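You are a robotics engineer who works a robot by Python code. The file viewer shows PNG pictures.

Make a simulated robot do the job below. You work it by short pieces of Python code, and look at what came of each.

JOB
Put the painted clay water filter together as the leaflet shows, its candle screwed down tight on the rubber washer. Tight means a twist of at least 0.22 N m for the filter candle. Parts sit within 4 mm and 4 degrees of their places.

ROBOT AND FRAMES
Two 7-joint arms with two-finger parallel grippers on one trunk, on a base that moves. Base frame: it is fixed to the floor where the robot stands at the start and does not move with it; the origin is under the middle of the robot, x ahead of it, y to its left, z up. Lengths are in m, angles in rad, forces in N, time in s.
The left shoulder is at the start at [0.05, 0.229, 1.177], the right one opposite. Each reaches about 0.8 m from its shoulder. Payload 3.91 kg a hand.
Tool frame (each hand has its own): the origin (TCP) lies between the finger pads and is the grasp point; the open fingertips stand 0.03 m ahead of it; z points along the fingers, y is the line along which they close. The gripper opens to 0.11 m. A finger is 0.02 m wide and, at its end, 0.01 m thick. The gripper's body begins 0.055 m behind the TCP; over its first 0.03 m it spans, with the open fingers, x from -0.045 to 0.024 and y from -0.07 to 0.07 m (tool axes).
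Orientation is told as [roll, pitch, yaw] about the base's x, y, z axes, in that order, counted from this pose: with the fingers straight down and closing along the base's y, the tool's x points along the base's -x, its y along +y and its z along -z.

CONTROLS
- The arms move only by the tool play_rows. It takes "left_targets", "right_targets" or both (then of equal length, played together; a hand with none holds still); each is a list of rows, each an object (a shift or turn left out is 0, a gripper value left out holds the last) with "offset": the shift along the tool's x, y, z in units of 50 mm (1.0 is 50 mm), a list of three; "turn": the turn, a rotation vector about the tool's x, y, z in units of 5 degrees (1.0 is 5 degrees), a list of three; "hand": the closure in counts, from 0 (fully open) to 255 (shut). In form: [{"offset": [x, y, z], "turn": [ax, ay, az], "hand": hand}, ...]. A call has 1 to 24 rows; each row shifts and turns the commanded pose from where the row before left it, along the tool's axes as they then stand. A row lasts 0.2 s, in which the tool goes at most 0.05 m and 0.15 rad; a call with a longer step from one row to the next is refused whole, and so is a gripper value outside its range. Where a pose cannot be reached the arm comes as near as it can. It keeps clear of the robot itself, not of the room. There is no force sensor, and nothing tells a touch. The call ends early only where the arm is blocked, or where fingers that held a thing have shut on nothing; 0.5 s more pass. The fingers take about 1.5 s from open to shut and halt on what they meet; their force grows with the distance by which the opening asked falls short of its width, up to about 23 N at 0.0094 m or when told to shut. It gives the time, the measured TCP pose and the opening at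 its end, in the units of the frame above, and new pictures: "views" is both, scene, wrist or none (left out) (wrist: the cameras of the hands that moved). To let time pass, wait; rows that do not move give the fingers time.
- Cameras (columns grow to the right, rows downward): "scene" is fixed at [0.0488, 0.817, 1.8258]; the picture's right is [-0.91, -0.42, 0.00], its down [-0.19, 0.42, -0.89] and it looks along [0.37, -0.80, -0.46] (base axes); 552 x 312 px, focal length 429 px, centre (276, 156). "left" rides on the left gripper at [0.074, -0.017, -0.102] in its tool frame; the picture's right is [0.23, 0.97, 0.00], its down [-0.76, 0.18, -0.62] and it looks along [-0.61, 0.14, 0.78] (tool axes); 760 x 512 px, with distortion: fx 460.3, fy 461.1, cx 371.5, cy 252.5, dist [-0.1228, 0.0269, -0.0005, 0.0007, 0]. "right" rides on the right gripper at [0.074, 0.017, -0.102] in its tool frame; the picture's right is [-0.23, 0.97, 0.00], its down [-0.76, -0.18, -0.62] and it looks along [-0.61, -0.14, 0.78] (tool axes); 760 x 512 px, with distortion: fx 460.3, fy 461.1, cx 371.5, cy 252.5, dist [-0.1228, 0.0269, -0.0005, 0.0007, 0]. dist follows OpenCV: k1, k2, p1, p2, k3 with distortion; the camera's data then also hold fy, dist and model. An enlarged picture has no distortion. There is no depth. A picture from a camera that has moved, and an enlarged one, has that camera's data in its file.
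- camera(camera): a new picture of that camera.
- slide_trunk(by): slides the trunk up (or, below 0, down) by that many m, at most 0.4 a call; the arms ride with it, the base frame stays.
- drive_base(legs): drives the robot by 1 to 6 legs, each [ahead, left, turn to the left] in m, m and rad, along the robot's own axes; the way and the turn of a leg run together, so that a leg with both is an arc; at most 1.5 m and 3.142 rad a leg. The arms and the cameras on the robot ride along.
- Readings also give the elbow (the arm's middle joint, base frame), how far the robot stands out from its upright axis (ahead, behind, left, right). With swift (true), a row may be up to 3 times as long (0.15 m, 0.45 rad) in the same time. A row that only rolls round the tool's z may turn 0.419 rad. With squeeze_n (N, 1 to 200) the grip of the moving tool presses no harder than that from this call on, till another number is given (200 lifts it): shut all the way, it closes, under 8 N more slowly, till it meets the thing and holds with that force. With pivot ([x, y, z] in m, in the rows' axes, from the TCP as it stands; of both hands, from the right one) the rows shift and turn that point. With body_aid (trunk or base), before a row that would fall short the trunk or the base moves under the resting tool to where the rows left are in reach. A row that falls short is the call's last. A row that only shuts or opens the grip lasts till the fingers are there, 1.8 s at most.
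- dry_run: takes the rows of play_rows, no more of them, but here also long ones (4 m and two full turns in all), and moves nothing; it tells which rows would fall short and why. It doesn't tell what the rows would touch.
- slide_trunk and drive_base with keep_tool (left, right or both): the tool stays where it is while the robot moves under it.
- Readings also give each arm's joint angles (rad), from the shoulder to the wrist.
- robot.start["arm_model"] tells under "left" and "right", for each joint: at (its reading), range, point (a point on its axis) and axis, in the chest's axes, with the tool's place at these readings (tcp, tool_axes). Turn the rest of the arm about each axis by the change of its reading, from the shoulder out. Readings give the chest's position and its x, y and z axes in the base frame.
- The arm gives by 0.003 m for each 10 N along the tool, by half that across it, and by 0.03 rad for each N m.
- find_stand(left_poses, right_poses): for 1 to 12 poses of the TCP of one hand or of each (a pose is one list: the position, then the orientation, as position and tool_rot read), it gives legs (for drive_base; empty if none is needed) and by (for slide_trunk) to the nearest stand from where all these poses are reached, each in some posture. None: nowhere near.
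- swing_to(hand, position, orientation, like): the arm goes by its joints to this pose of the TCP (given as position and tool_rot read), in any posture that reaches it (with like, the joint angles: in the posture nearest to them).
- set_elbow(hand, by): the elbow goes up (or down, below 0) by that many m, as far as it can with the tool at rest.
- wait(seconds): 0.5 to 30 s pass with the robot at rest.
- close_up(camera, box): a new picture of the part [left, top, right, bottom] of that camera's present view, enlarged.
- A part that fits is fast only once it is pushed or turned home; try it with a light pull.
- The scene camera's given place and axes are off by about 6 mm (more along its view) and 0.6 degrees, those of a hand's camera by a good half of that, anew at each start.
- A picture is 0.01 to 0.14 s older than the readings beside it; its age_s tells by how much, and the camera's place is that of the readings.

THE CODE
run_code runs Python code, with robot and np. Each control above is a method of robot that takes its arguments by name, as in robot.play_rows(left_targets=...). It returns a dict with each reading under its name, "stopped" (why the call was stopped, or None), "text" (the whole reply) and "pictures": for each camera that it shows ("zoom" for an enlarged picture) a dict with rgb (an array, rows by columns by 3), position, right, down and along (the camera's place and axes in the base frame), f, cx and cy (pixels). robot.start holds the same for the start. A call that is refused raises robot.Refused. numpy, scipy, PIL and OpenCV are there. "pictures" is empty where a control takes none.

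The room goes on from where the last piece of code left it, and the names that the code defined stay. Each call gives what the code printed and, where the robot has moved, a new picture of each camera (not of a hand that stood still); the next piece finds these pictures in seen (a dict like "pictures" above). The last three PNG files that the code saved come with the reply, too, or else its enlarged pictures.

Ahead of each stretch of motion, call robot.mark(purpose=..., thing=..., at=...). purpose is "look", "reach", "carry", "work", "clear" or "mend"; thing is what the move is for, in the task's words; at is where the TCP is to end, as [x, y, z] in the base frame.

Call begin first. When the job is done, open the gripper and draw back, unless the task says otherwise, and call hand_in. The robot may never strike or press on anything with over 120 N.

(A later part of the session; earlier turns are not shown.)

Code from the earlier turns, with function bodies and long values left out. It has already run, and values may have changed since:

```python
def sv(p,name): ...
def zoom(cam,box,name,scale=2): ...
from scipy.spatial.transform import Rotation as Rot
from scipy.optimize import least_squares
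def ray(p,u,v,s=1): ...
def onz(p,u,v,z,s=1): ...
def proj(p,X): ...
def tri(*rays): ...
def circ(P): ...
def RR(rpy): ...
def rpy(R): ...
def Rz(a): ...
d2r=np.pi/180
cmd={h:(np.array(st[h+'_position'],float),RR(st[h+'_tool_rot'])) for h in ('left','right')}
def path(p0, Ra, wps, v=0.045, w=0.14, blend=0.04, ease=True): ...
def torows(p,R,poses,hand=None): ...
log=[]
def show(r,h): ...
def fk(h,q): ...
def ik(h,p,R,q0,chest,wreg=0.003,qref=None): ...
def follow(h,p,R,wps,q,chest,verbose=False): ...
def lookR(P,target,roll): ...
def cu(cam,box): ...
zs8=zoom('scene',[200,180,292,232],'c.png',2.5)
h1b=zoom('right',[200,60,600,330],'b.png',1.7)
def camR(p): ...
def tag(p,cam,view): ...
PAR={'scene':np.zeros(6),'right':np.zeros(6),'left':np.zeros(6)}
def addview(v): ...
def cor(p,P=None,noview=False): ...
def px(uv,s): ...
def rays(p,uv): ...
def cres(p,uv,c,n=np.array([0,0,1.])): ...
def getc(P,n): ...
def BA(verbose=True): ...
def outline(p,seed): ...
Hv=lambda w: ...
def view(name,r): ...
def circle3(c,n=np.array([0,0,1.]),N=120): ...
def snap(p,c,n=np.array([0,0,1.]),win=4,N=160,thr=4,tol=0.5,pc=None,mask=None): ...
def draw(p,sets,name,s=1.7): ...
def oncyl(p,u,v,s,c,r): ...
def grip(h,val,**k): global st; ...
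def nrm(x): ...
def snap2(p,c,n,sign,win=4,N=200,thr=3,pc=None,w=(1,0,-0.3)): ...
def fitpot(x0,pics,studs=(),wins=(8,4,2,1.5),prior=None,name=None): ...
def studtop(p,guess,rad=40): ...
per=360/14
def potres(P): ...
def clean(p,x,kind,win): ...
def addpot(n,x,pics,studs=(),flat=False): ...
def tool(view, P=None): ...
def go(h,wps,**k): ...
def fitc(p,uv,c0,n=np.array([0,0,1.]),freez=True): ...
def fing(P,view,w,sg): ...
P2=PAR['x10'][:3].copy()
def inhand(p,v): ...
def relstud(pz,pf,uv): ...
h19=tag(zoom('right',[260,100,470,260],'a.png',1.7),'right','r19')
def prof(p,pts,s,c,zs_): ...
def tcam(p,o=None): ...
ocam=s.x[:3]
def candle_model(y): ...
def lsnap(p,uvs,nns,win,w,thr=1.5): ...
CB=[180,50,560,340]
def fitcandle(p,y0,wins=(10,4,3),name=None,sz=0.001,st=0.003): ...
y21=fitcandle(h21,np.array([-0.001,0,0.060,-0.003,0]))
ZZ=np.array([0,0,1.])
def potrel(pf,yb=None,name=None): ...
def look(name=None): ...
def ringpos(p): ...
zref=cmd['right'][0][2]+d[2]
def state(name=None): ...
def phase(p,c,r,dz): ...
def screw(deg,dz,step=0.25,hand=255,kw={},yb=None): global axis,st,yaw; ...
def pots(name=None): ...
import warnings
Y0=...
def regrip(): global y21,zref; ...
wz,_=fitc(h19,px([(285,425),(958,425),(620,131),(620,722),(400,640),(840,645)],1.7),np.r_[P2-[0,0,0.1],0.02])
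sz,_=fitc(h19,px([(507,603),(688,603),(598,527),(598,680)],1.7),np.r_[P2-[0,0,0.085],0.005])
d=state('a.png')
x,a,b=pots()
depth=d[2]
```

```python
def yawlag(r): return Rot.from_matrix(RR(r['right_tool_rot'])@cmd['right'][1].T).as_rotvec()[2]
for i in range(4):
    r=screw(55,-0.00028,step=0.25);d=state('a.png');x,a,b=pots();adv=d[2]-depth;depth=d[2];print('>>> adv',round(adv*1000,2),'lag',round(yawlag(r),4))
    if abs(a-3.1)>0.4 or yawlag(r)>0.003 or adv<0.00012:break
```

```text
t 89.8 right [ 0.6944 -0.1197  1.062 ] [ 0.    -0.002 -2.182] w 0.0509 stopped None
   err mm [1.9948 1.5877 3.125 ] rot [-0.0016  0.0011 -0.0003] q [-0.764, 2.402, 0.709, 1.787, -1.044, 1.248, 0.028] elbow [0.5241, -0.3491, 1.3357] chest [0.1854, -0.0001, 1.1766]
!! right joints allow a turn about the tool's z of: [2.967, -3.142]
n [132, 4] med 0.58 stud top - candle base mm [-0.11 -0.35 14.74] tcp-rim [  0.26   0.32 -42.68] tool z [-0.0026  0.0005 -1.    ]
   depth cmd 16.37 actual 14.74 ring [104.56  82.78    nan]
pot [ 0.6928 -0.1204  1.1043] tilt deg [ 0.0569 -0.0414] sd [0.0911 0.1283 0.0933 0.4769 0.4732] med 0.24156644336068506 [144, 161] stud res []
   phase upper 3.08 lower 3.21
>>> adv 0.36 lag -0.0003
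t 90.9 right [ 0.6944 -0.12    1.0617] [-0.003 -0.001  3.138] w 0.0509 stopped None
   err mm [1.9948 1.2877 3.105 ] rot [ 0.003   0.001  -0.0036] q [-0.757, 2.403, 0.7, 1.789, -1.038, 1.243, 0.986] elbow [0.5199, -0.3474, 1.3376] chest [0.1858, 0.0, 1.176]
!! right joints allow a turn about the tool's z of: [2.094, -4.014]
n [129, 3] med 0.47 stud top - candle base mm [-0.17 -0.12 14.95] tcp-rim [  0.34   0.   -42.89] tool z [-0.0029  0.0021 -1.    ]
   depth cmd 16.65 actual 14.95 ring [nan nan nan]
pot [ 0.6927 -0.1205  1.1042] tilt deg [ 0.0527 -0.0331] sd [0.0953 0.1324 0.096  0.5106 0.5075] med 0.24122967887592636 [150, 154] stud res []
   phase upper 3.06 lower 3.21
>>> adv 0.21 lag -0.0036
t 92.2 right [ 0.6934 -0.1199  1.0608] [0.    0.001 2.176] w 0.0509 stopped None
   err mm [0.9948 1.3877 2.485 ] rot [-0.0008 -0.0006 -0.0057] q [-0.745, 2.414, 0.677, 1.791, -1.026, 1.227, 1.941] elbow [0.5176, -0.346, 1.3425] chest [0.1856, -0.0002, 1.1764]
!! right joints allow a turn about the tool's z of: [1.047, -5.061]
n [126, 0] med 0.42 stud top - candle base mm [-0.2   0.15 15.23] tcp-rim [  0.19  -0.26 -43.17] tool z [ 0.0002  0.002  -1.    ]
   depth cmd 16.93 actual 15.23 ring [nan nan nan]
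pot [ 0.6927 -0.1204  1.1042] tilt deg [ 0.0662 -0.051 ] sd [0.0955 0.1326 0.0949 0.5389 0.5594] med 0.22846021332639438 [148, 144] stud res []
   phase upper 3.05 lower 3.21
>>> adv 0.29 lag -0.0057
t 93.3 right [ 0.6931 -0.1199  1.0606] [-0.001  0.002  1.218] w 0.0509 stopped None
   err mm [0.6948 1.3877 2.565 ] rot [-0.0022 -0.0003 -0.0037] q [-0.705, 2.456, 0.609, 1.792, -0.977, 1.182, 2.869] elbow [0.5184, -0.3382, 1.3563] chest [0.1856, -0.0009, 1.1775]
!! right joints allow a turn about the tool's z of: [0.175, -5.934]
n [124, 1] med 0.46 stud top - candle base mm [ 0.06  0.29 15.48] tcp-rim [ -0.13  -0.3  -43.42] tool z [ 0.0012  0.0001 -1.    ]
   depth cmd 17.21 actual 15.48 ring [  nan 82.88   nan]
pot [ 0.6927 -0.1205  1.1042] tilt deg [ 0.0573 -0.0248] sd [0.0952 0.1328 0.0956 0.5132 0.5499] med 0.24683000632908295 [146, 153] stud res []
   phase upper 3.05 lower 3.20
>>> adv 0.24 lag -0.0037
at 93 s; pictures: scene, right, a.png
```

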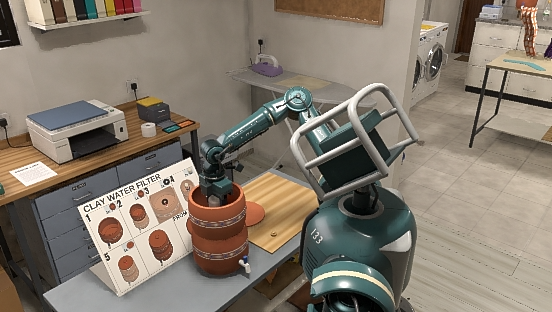

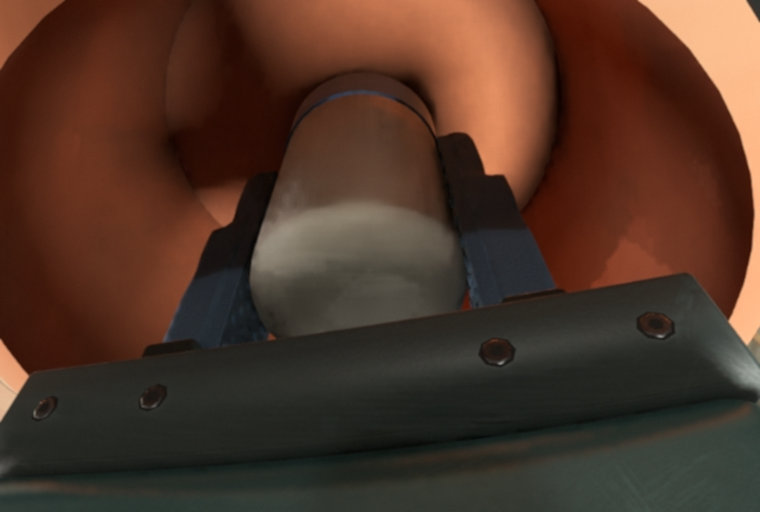

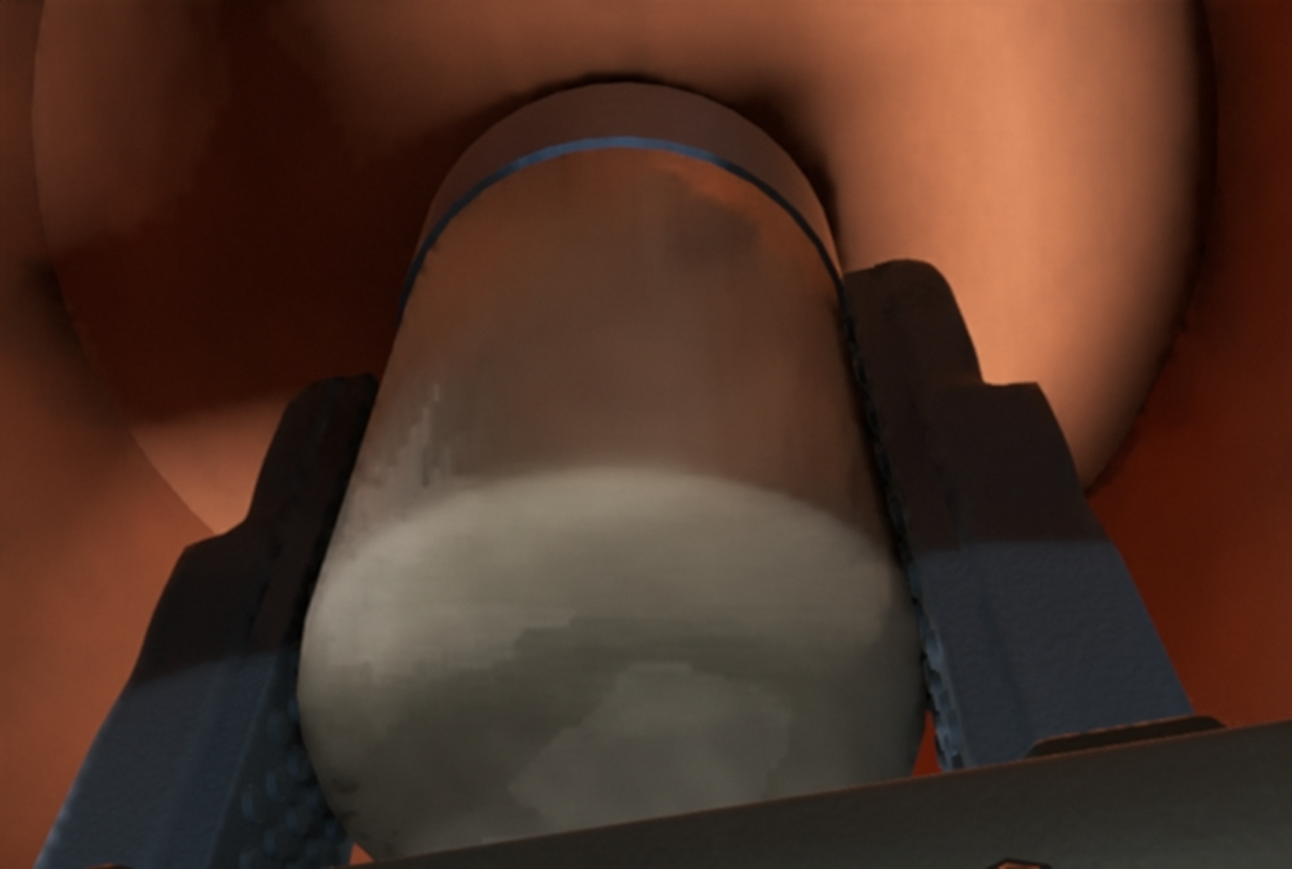

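```python
r=grip('right',Hv(0.068))
r=screw(-330,0,step=0.415,hand=Hv(0.068),yb=Y0)
regrip()
for i in range(7):
    r=screw(40,-0.0002-0.0009*(i==0),step=0.18);d=state('a.png');x,a,b=pots();adv=d[2]-depth;depth=d[2];print('>>> adv',round(adv*1000,2),'lag',round(yawlag(r),4))
    if abs(a-3.1)>0.4 or yawlag(r)>0.004 or adv<0.00007:break
```

```text
t 93.8 right [ 0.6933 -0.1186  1.0583] [0.001 0.002 1.216] w 0.0682 stopped None
   err mm [0.8948 2.6877 0.265 ] rot [-0.0015  0.0016 -0.0057] q [-0.709, 2.457, 0.607, 1.798, -0.979, 1.175, 2.876] elbow [0.5184, -0.3382, 1.3563] chest [0.1858, -0.0006, 1.1774]
t 97.3 right [ 0.6928 -0.1193  1.0586] [0.001 0.    0.699] w 0.0682 stopped None
   err mm [0.3948 1.9877 0.565 ] rot [0.0008 0.0006 0.0009] q [-0.949, 2.285, 0.984, 1.794, -1.203, 1.405, -2.775] elbow [0.533, -0.3691, 1.2932] chest [0.1842, 0.0, 1.1765]
!! right joints allow a turn about the tool's z of: [5.934, -0.175]
t 98.2 right [ 0.693  -0.1197  1.0585] [-0.001  0.001  0.702] w 0.0511 stopped None
   err mm [0.5948 1.5877 0.465 ] rot [-0.0014  0.0001  0.0039] q [-0.949, 2.283, 0.983, 1.792, -1.204, 1.405, -2.775] elbow [0.533, -0.3691, 1.2932] chest [0.1842, 0.0, 1.1765]
n [115, 0] med 0.41 stud top - candle base mm [ 0.14  0.16 16.94] tcp-rim [ -0.12  -0.14 -44.89] tool z [-0.0003 -0.0003 -1.    ]
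t 99.4 right [ 0.6929 -0.1196  1.0583] [-0.001  0.001 -0.002] w 0.0505 stopped None
   err mm [0.4948 1.6877 1.365 ] rot [-0.001  0.001 -0.002] q [-0.902, 2.307, 0.915, 1.792, -1.169, 1.367, -2.087] elbow [0.5316, -0.366, 1.3029] chest [0.1842, -0.0002, 1.1764]
!! right joints allow a turn about the tool's z of: [5.236, -0.873]
n [112, 0] med 0.61 stud top - candle base mm [ 0.19  0.01 15.68] tcp-rim [ -0.18  -0.02 -45.09] tool z [-0.0003  0.0002 -1.    ]
   depth cmd 16.85 actual 15.68 ring [106.56  85.11 105.79]
pot [ 0.6927 -0.1204  1.1042] tilt deg [ 0.0459 -0.0465] sd [0.0958 0.1358 0.0953 0.5191 0.7583] med 0.24821610732877683 [133, 140] stud res []
   phase upper 3.05 lower 3.22
>>> adv 0.2 lag -0.002
t 100.7 right [ 0.693  -0.1194  1.0581] [-0.001  0.001 -0.703] w 0.0505 stopped None
   err mm [0.5948 1.8877 1.365 ] rot [-0.0001  0.0014 -0.0049] q [-0.853, 2.335, 0.84, 1.794, -1.133, 1.319, -1.403] elbow [0.5271, -0.3604, 1.3141] chest [0.1853, 0.0002, 1.1771]
!! right joints allow a turn about the tool's z of: [4.538, -1.571]
n [111, 0] med 0.58 stud top - candle base mm [ 0.16 -0.16 15.84] tcp-rim [ -0.17   0.11 -45.25] tool z [ 0.0002  0.0009 -1.    ]
   depth cmd 17.05 actual 15.84 ring [106.59  85.06 105.85]
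pot [ 0.6927 -0.1204  1.1042] tilt deg [ 0.0599 -0.0347] sd [0.0963 0.1339 0.0954 0.5543 0.5926] med 0.24635117040677007 [147, 134] stud res []
   phase upper 3.06 lower 3.22
>>> adv 0.16 lag -0.0049
t 101.8 right [ 0.6928 -0.1194  1.0581] [ 0.002  0.001 -1.383] w 0.0516 stopped None
   err mm [0.3948 1.8877 1.565 ] rot [ 0.0013 -0.0018  0.0133] q [-0.801, 2.374, 0.756, 1.796, -1.084, 1.269, -0.75] elbow [0.5213, -0.3557, 1.3274] chest [0.1852, 0.0007, 1.1771]
!! right joints allow a turn about the tool's z of: [3.84, -2.269]
n [108, 0] med 0.41 stud top - candle base mm [ 0.07 -0.58 16.61] tcp-rim [ -0.02   0.53 -46.02] tool z [-0.0008  0.0009 -1.    ]
   depth cmd 17.25 actual 16.61 ring [109.82  88.24 108.18]
pot [ 0.6922 -0.1202  1.1042] tilt deg [ 0.0605 -0.029 ] sd [0.0983 0.1344 0.0951 0.6448 0.6242] med 0.24854668082331866 [137, 138] stud res []
   phase upper -4.54 lower 2.75
>>> adv 0.77 lag 0.0133
at 102 s; pictures: scene, right, a.png
```

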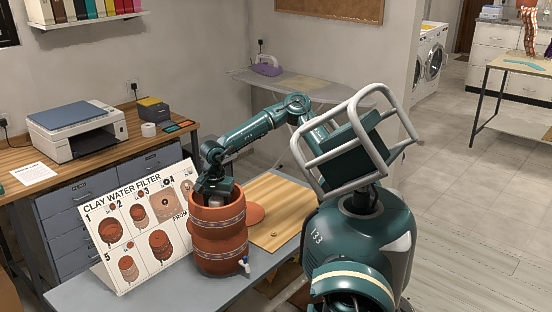

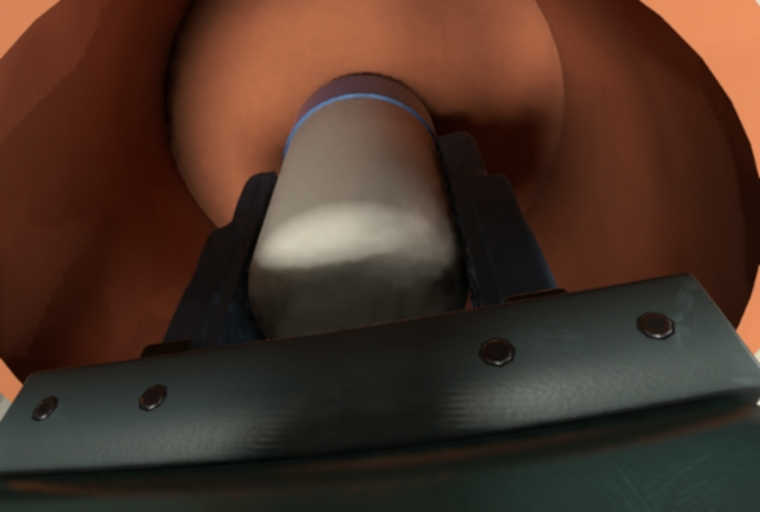

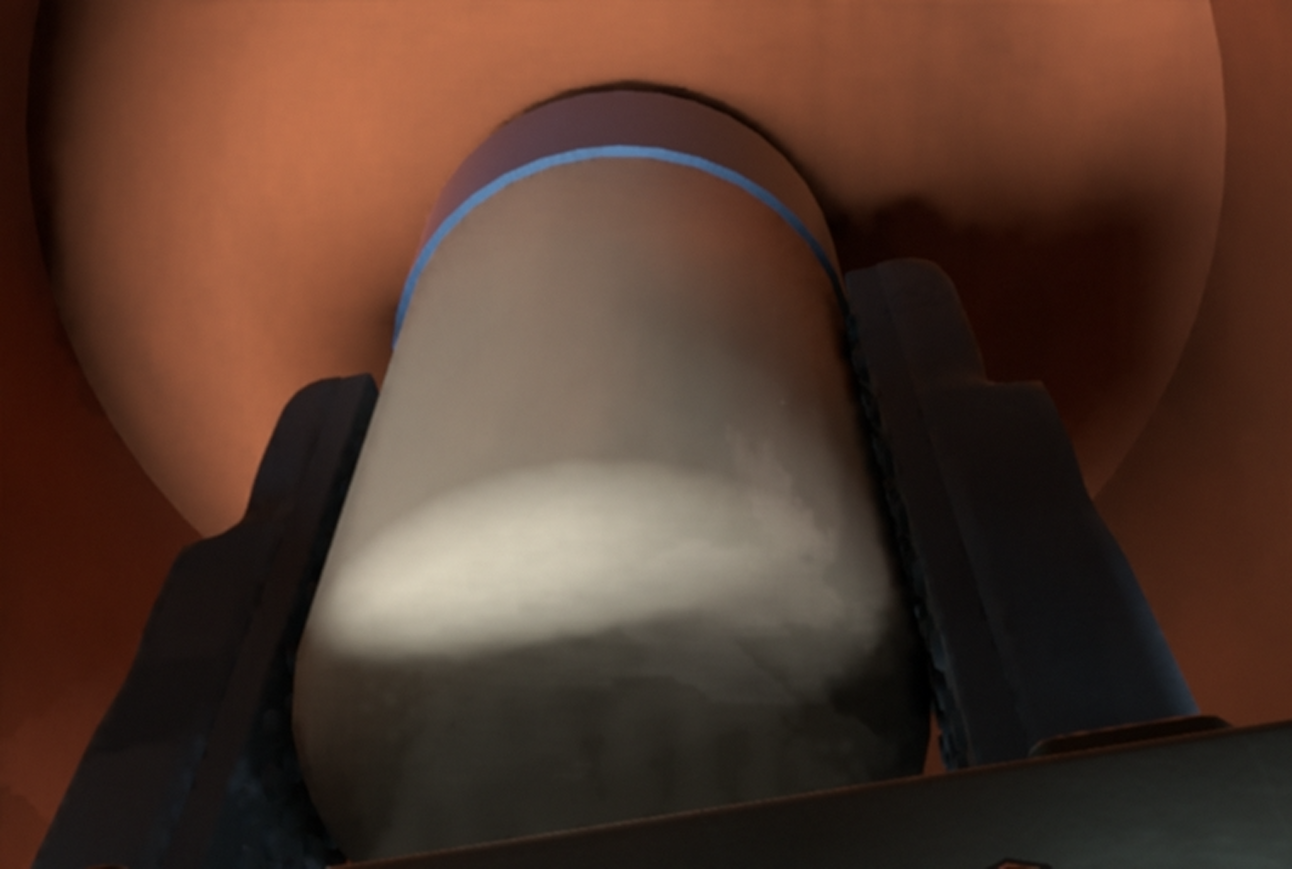

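```python
print('to go',(a-b)%per)
r=screw(11,0.0012,step=0.07);d=state('a.png');x,a,b=pots('b.png');print('lag',round(yawlag(r),4),'to go',(a-b)%per)
```

```text
to go 18.421943026778443
t 102.8 right [ 0.6925 -0.1191  1.0578] [ 0.    -0.003 -1.579] w 0.051 stopped None
   err mm [0.0948 2.1877 0.065 ] rot [-0.003   0.      0.0092] q [-0.792, 2.381, 0.747, 1.798, -1.079, 1.265, -0.555] elbow [0.5222, -0.3526, 1.3309] chest [0.1867, -0.0004, 1.1754]
!! right joints allow a turn about the tool's z of: [3.665, -2.443]
n [103, 0] med 0.52 stud top - candle base mm [-0.11  0.18 16.92] tcp-rim [  0.01   0.03 -46.33] tool z [ 0.0018 -0.0038 -1.    ]
   depth cmd 16.05 actual 16.92 ring [106.39  85.78 105.88]
pot [ 0.6919 -0.1193  1.1042] tilt deg [ 0.0618 -0.0222] sd [0.1    0.1367 0.0957 0.694  0.6269] med 0.23121191188264723 [129, 133] stud res []
   phase upper -10.77 lower 2.70
lag 0.0092 to go 12.249345887425644
at 103 s; pictures: scene, right, a.png, b.png
```

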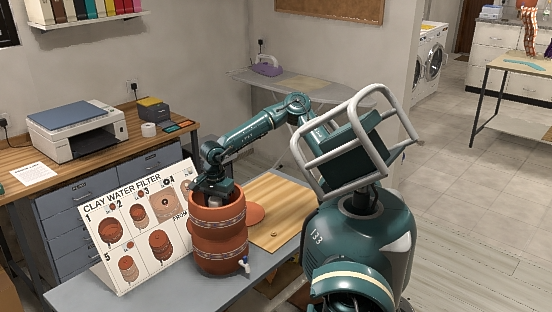

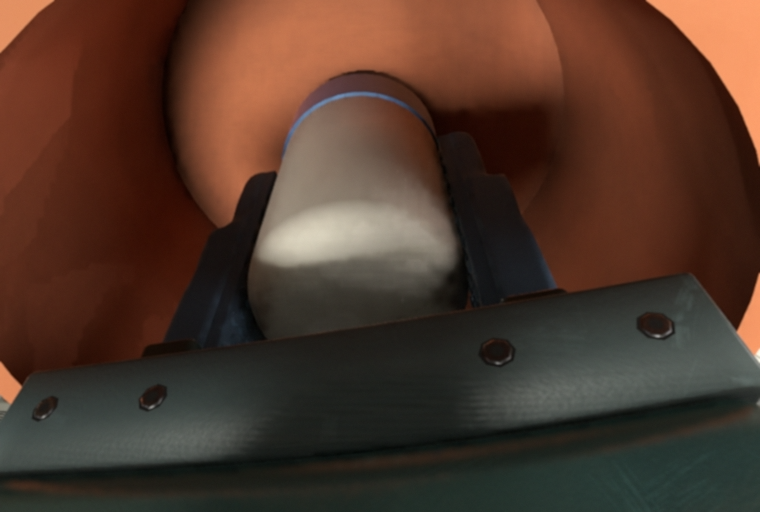

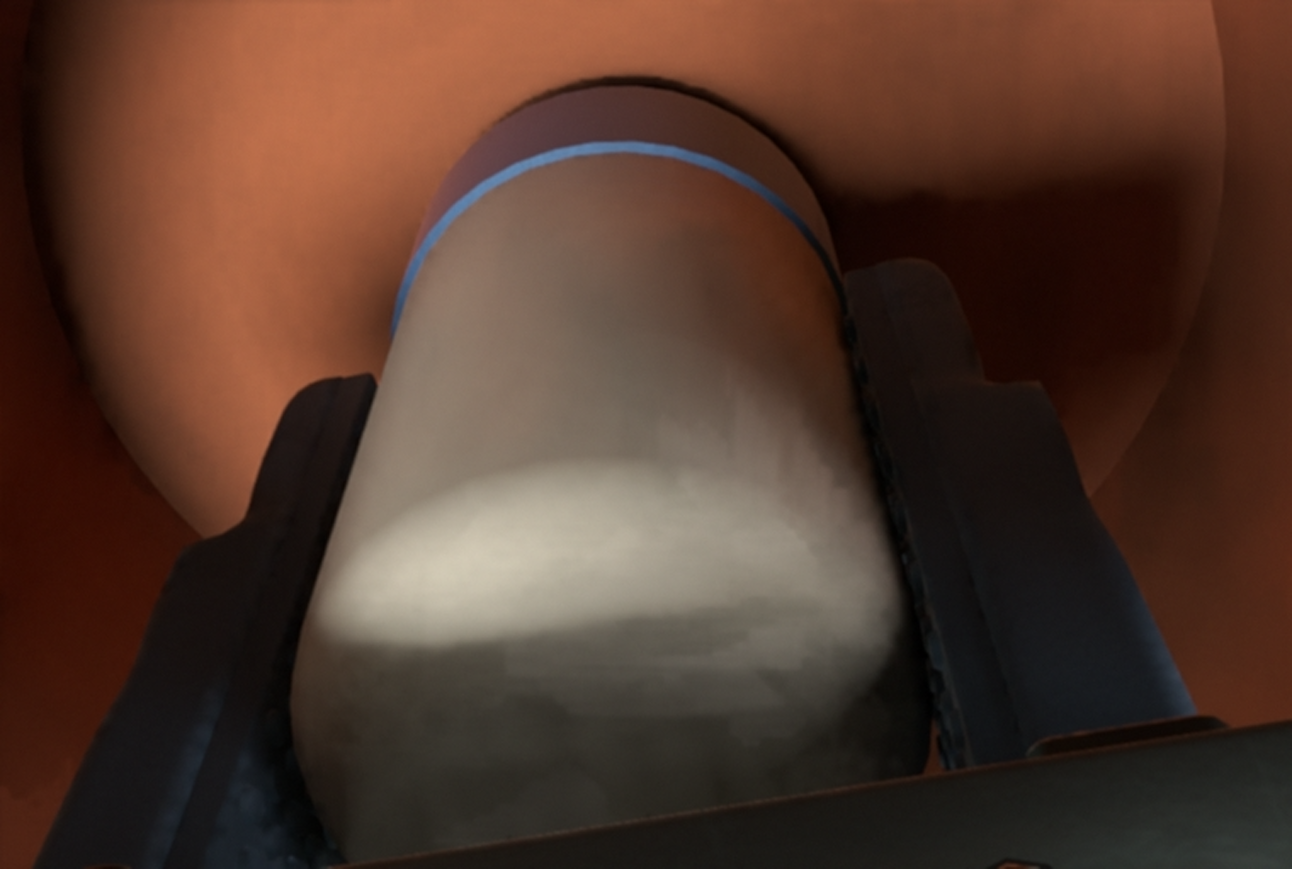

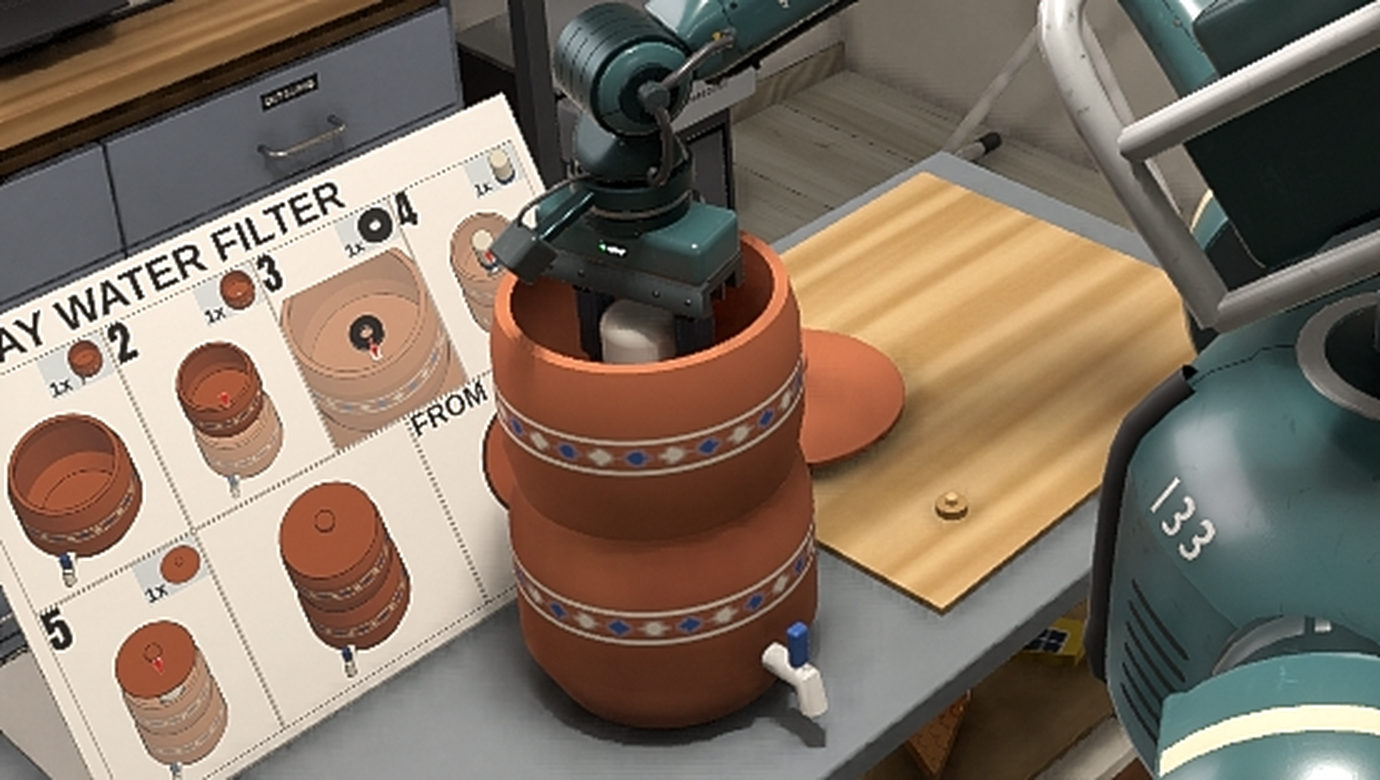

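```python
r=screw(13,-0.0004,step=0.06);d=state('a.png');x,a,b=pots('b.png');print('lag',round(yawlag(r),4),'to go',(a-b+5)%per-5)
```

```text
t 103.9 right [ 0.6917 -0.119   1.0571] [ 0.    -0.001 -1.804] w 0.051 stopped None
   err mm [-0.7052  2.2877 -0.235 ] rot [-0.001   0.0002  0.0111] q [-0.77, 2.398, 0.709, 1.794, -1.054, 1.243, -0.346] elbow [0.5238, -0.3488, 1.3372] chest [0.1866, -0.0004, 1.1755]
!! right joints allow a turn about the tool's z of: [3.316, -2.793]
n [97, 0] med 0.56 stud top - candle base mm [ 0.16  0.66 16.95] tcp-rim [ -0.16  -0.59 -46.36] tool z [ 0.0001 -0.0013 -1.    ]
   depth cmd 16.45 actual 16.95 ring [102.41  82.14 102.58]
pot [ 0.6925 -0.1195  1.1043] tilt deg [ 0.0752 -0.0403] sd [0.0954 0.1331 0.0933 0.5921 0.5733] med 0.24302950477208102 [133, 149] stud res []
   phase upper 8.22 lower 2.71
lag 0.0111 to go 5.504624958865737
at 104 s; pictures: scene, right, a.png, b.png
```

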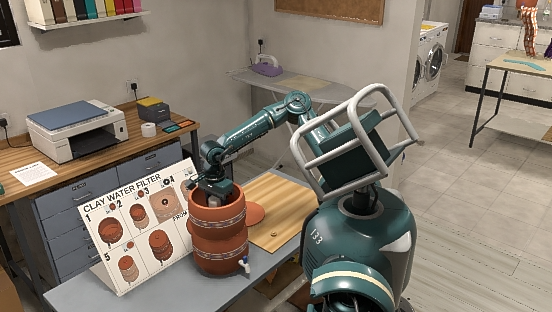

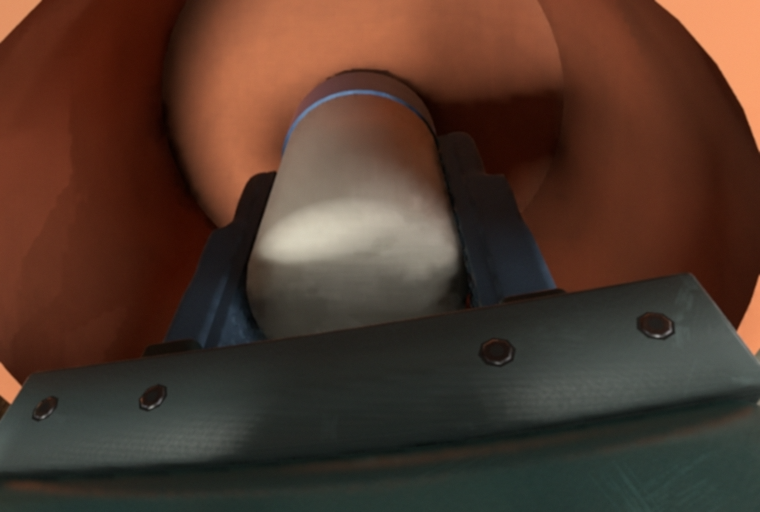

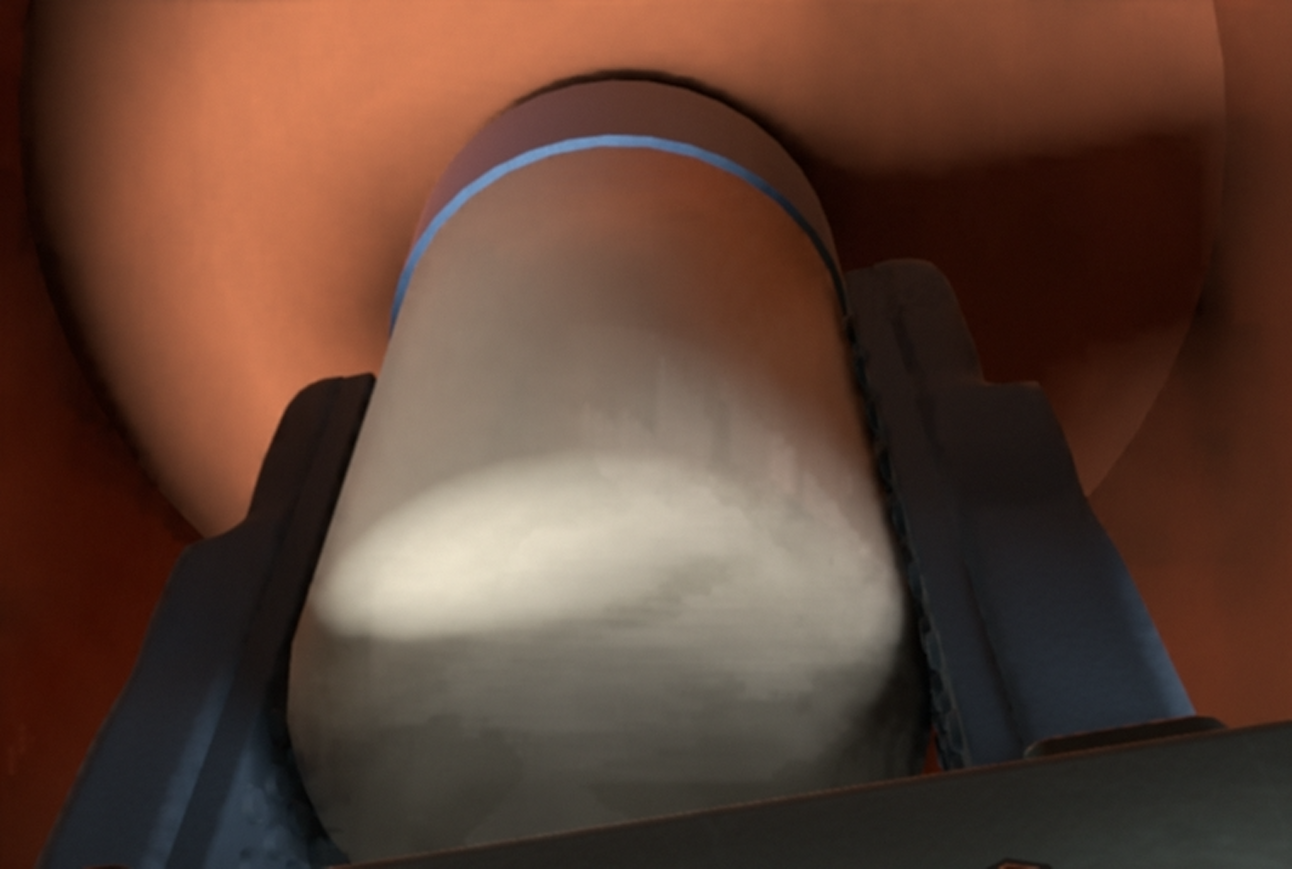

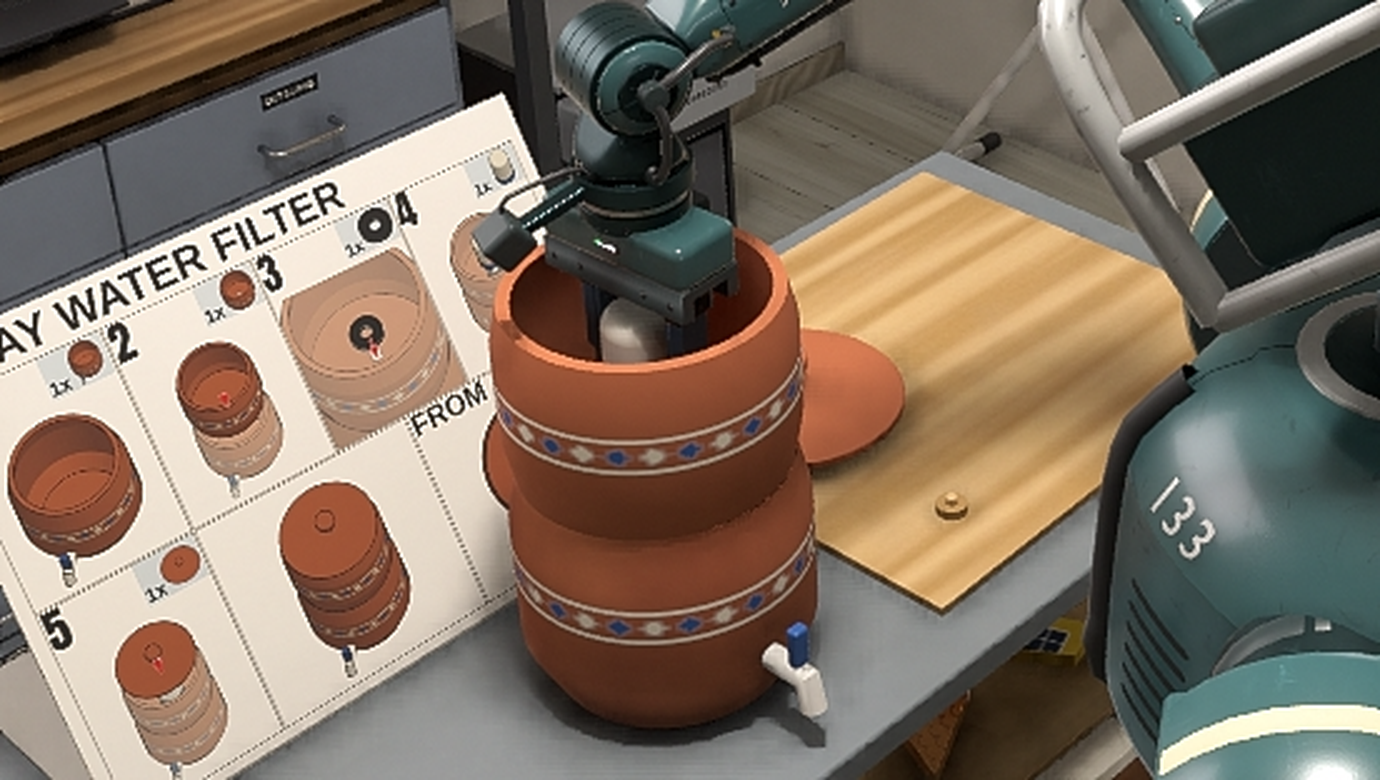

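```python
def facets():
    p=tag(cu('right',[280,60,445,171]),'right',None);c=tcam(p);y=np.array([0.001,0,0.0378])
    for win in (14,5,3):
        aa=np.arctan2(ocam[1],ocam[0])+np.linspace(-1.0,0.7,260);e=np.c_[np.cos(aa),np.sin(aa),0*aa]
        u=proj(c,y+0.026*e);nn=proj(c,y+0.027*e)-u;E=lsnap(p,u,nn/np.linalg.norm(nn,axis=1)[:,None],win,(-1,0,1))
        s=least_squares(lambda y:cres(c,E,np.r_[y,0.026]),y,x_scale=0.001,loss='soft_l1');y=s.x
    d=rays(c,E);X=ocam+d*((y[2]-ocam[2])/d[:,2])[:,None];an=np.arctan2(X[:,1]-y[1],X[:,0]-y[0]);rr=np.linalg.norm((X-y)[:,:2],axis=1)-0.026
    F={n:(np.clip(rr,-2e-4,2e-4)*np.exp(1j*n*an)).mean() for n in (16,20,24,28,32,36,40,48)};n=max(F,key=lambda n:abs(F[n]))
    print('ring centre',y*1000,{k:round(abs(v)*1e6) for k,v in F.items()},'n',n,'facet phase deg',np.angle(F[n])/n/d2r)
facets()
r=screw(8.5,0,step=0.05);facets();d=state('a.png');x,a,b=pots('b.png');print('lag',round(yawlag(r),4),'to go',(a-b+5)%per-5)
```

```text
ring centre [ 0.5094 -0.0512 36.6496] {16: 3, 20: 2, 24: 3, 28: 4, 32: 26, 36: 3, 40: 2, 48: 3} n 32 facet phase deg -2.79565142763982
t 104.8 right [ 0.6921 -0.1186  1.057 ] [ 0.001 -0.006 -1.95 ] w 0.0507 stopped None
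   err mm [-0.3052  2.6877 -0.335 ] rot [-0.0059  0.0013  0.0135] q [-0.756, 2.416, 0.684, 1.792, -1.037, 1.229, -0.209] elbow [0.5201, -0.3461, 1.3401] chest [0.1867, -0.0005, 1.1754]
!! right joints allow a turn about the tool's z of: [3.316, -2.793]
ring centre [ 0.4466 -0.0386 36.2454] {16: 1, 20: 2, 24: 3, 28: 4, 32: 25, 36: 1, 40: 4, 48: 2} n 32 facet phase deg -4.730091352959845
n [100, 0] med 0.49 stud top - candle base mm [ 0.17  0.6  17.09] tcp-rim [ -0.18  -0.36 -46.5 ] tool z [ 0.0002 -0.0044 -1.    ]
   depth cmd 16.45 actual 17.09 ring [103.61  83.52 104.22]
pot [ 0.6931 -0.1193  1.1043] tilt deg [ 0.0714 -0.0329] sd [0.0932 0.1299 0.0933 0.5181 0.5116] med 0.24388561845059387 [143, 154] stud res []
   phase upper 0.89 lower 2.71
lag 0.0135 to go -1.815676855817622
at 105 s; pictures: scene, right, a.png, b.png
```

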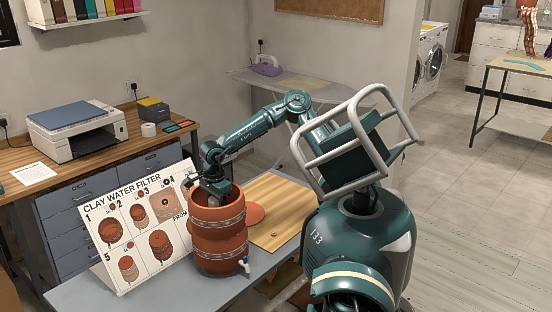

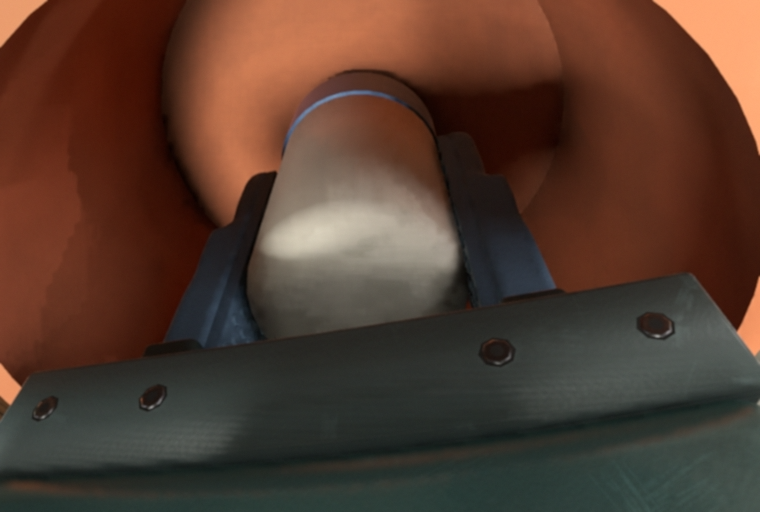

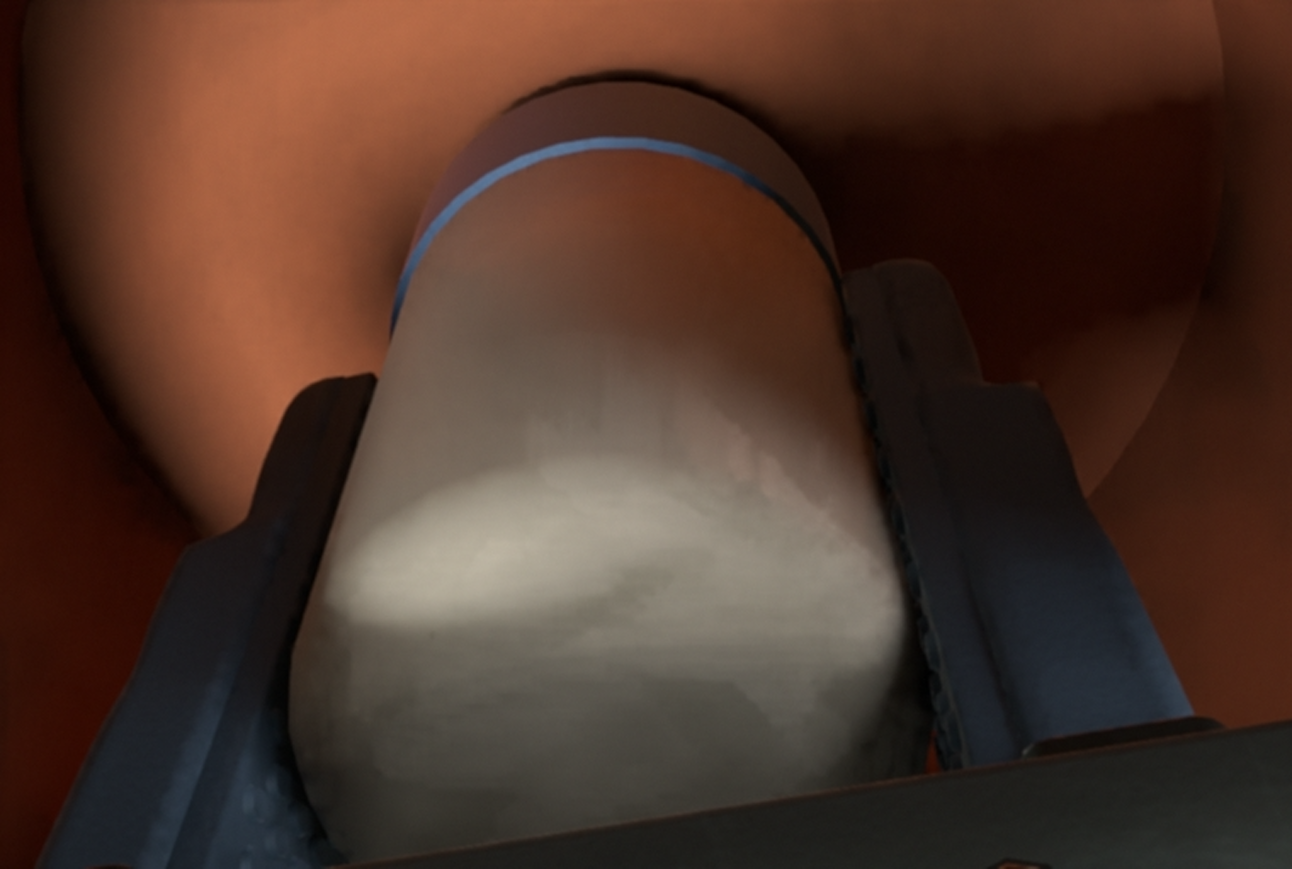

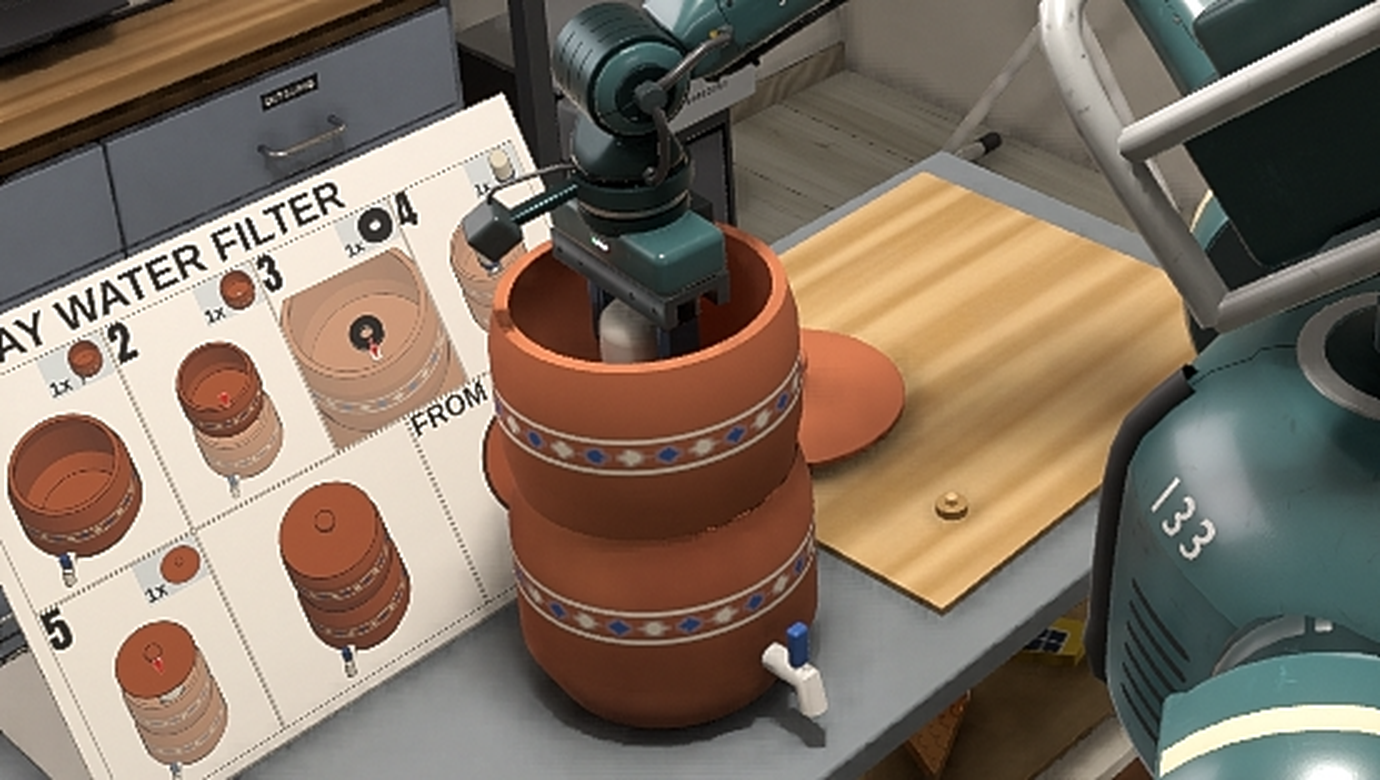

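```python
p0,Rc=cmd['right']
robot.mark(purpose='clear',thing='filter candle',at=[p0[0],p0[1],1.16])
r=grip('right',Hv(0.068));print('lag',yawlag(r));facets();x,a,b=pots()
Ld=PAR['Lid'].copy();axl=(Ld[:3],ZZ);c=cor(zs8)
print('head mid',tri(ray(c,637.5,412,2.5),axl),'stem base',tri(ray(c,638,467,2.5),axl))
prof(zs8,[(570,412),(705,410),(638,358),(638,460),(638,491),(595,462),(682,462)],2.5,Ld,[0.005,0.01,0.015,0.02,0.025,0.03,0.035,0.04])
print(tri(ray(cor(h1b),552,728,1.7),axl))
```

```text
t 105.3 right [ 0.6922 -0.1186  1.057 ] [ 0.001 -0.003 -1.965] w 0.0678 stopped None
   err mm [-0.2052  2.6877 -0.335 ] rot [-0.0032  0.0002 -0.0015] q [-0.754, 2.417, 0.682, 1.792, -1.035, 1.227, -0.192] elbow [0.5186, -0.3457, 1.3408] chest [0.1866, -0.0005, 1.1755]
lag -0.0015030902525532558
ring centre [ 0.4642 -0.1626 36.1491] {16: 2, 20: 2, 24: 4, 28: 4, 32: 23, 36: 1, 40: 3, 48: 0} n 32 facet phase deg 5.584708265334202
pot [ 0.693  -0.1193  1.1042] tilt deg [ 0.0713 -0.028 ] sd [0.0935 0.1308 0.0938 0.5214 0.5067] med 0.24095486738601668 [144, 158] stud res []
   phase upper 0.74 lower 2.72
head mid (array([ 0.7459, -0.3628,  0.8867]), [0.0001, 0.0001]) stem base (array([ 0.7462, -0.3626,  0.8698]), [0.0003, 0.0003])
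0.005 [0.04   0.0374 0.0593 0.0121 0.002  0.0169 0.0147]
0.01 [0.0335 0.0311 0.0518 0.0048 0.0091 0.0126 0.0112]
0.015 [0.0274 0.0253 0.0443 0.0025 0.0162 0.0116 0.0117]
0.02 [0.0221 0.0206 0.0369 0.0097 0.0234 0.0147 0.0159]
0.025 [0.0183 0.0177 0.0294 0.0169 0.0305 0.0201 0.0218]
0.03 [0.0171 0.0177 0.0219 0.0241 0.0377 0.0263 0.0283]
0.035 [0.0188 0.0205 0.0144 0.0314 0.0449 0.033  0.0351]
0.04 [0.023  0.0252 0.007  0.0386 0.052  0.0399 0.042 ]
(array([ 0.7459, -0.3628,  0.8898]), [0.0001, 0.0001])
at 105 s; pictures: scene, right, 318_zoom.png, 319_zoom.png, 320_zoom.png
```

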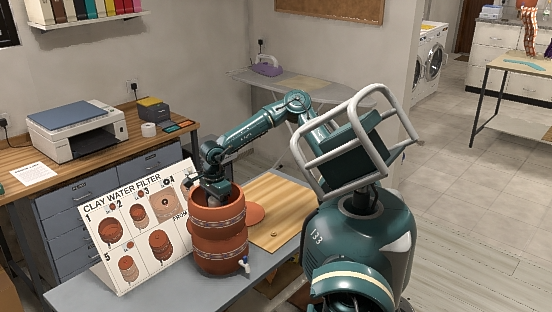

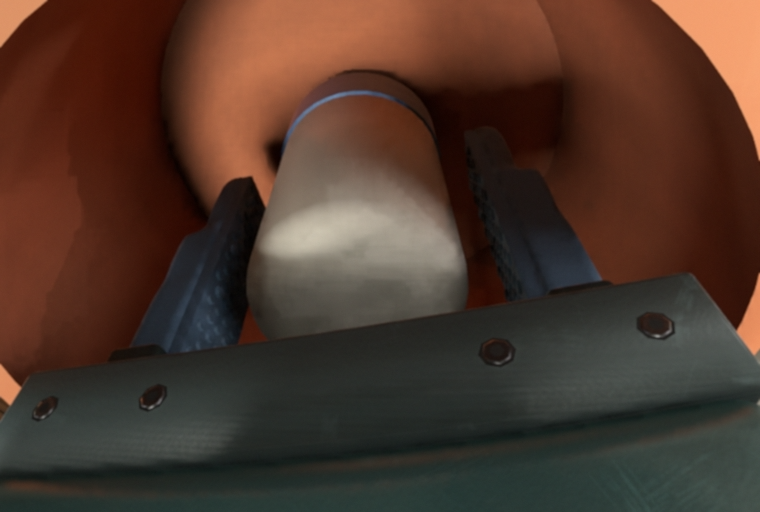

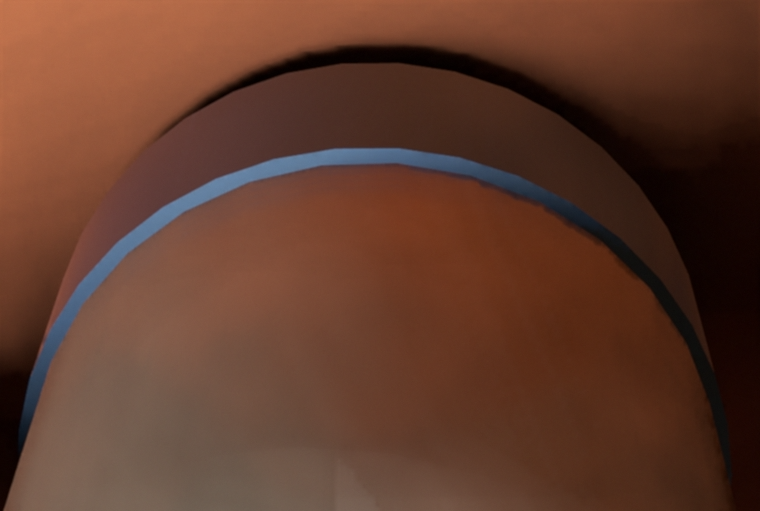

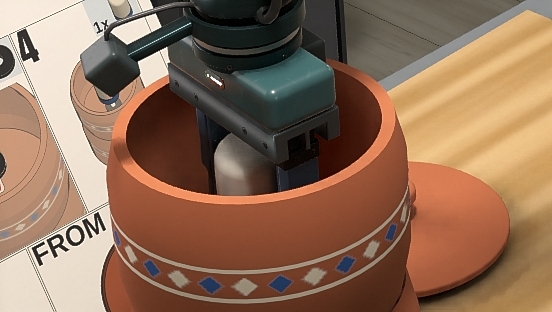

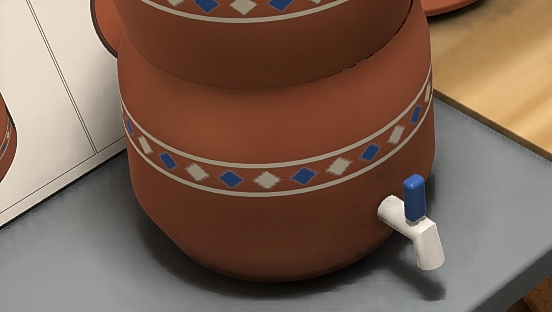

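```python
GL=np.array([0.7459,-0.3632,0.903]);RLd=RR([0,0,-58*d2r])
robot.mark(purpose='reach',thing='lid',at=GL.tolist())
W=[([p0[0],p0[1],1.175],Rc),([0.735,-0.35,1.16],RR([0,0,-72*d2r])),(GL+[0,0,0.13],RLd),(GL,RLd)]
ps=path(p0,Rc,W,blend=0.035);hv=[Hv(0.068) if a[1]>-0.16 else Hv(0.056) for a,_ in ps]
print([np.round(a,3).tolist() for a,_ in ps])
r=go('right',W,hand=hv,blend=0.035)
view('r30',r);h30=tag(cu('right',[0,0,760,512]),'right','r30')
draw(h30,[proj(cor(h30),circle3(Ld)),proj(cor(h30),circle3(np.array([Ld[0],Ld[1],0.888,0.0171])))],'a.png')
```

```text
[[0.692, -0.121, 1.074], [0.692, -0.121, 1.108], [0.693, -0.122, 1.15], [0.696, -0.141, 1.172], [0.703, -0.18, 1.171], [0.711, -0.222, 1.168], [0.719, -0.263, 1.166], [0.727, -0.305, 1.163], [0.734, -0.34, 1.154], [0.738, -0.354, 1.122], [0.742, -0.358, 1.08], [0.745, -0.362, 1.038], [0.746, -0.363, 0.996], [0.746, -0.363, 0.954], [0.746, -0.363, 0.92], [0.746, -0.363, 0.903]]
t 109.0 right [ 0.7459 -0.36    0.9031] [ 0.     0.001 -1.017] w 0.0559 stopped None
   err mm [0.  3.2 0.1] rot [ 0.0008  0.0005 -0.0047] q [-0.981, 2.007, 0.447, 1.454, -1.22, 1.047, -1.758] elbow [0.4933, -0.436, 1.2393] chest [0.1866, -0.0005, 1.1754]
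!! right joints allow a turn about the tool's z of: [5.236, -1.222]
at 109 s; pictures: scene, right, a.png
```

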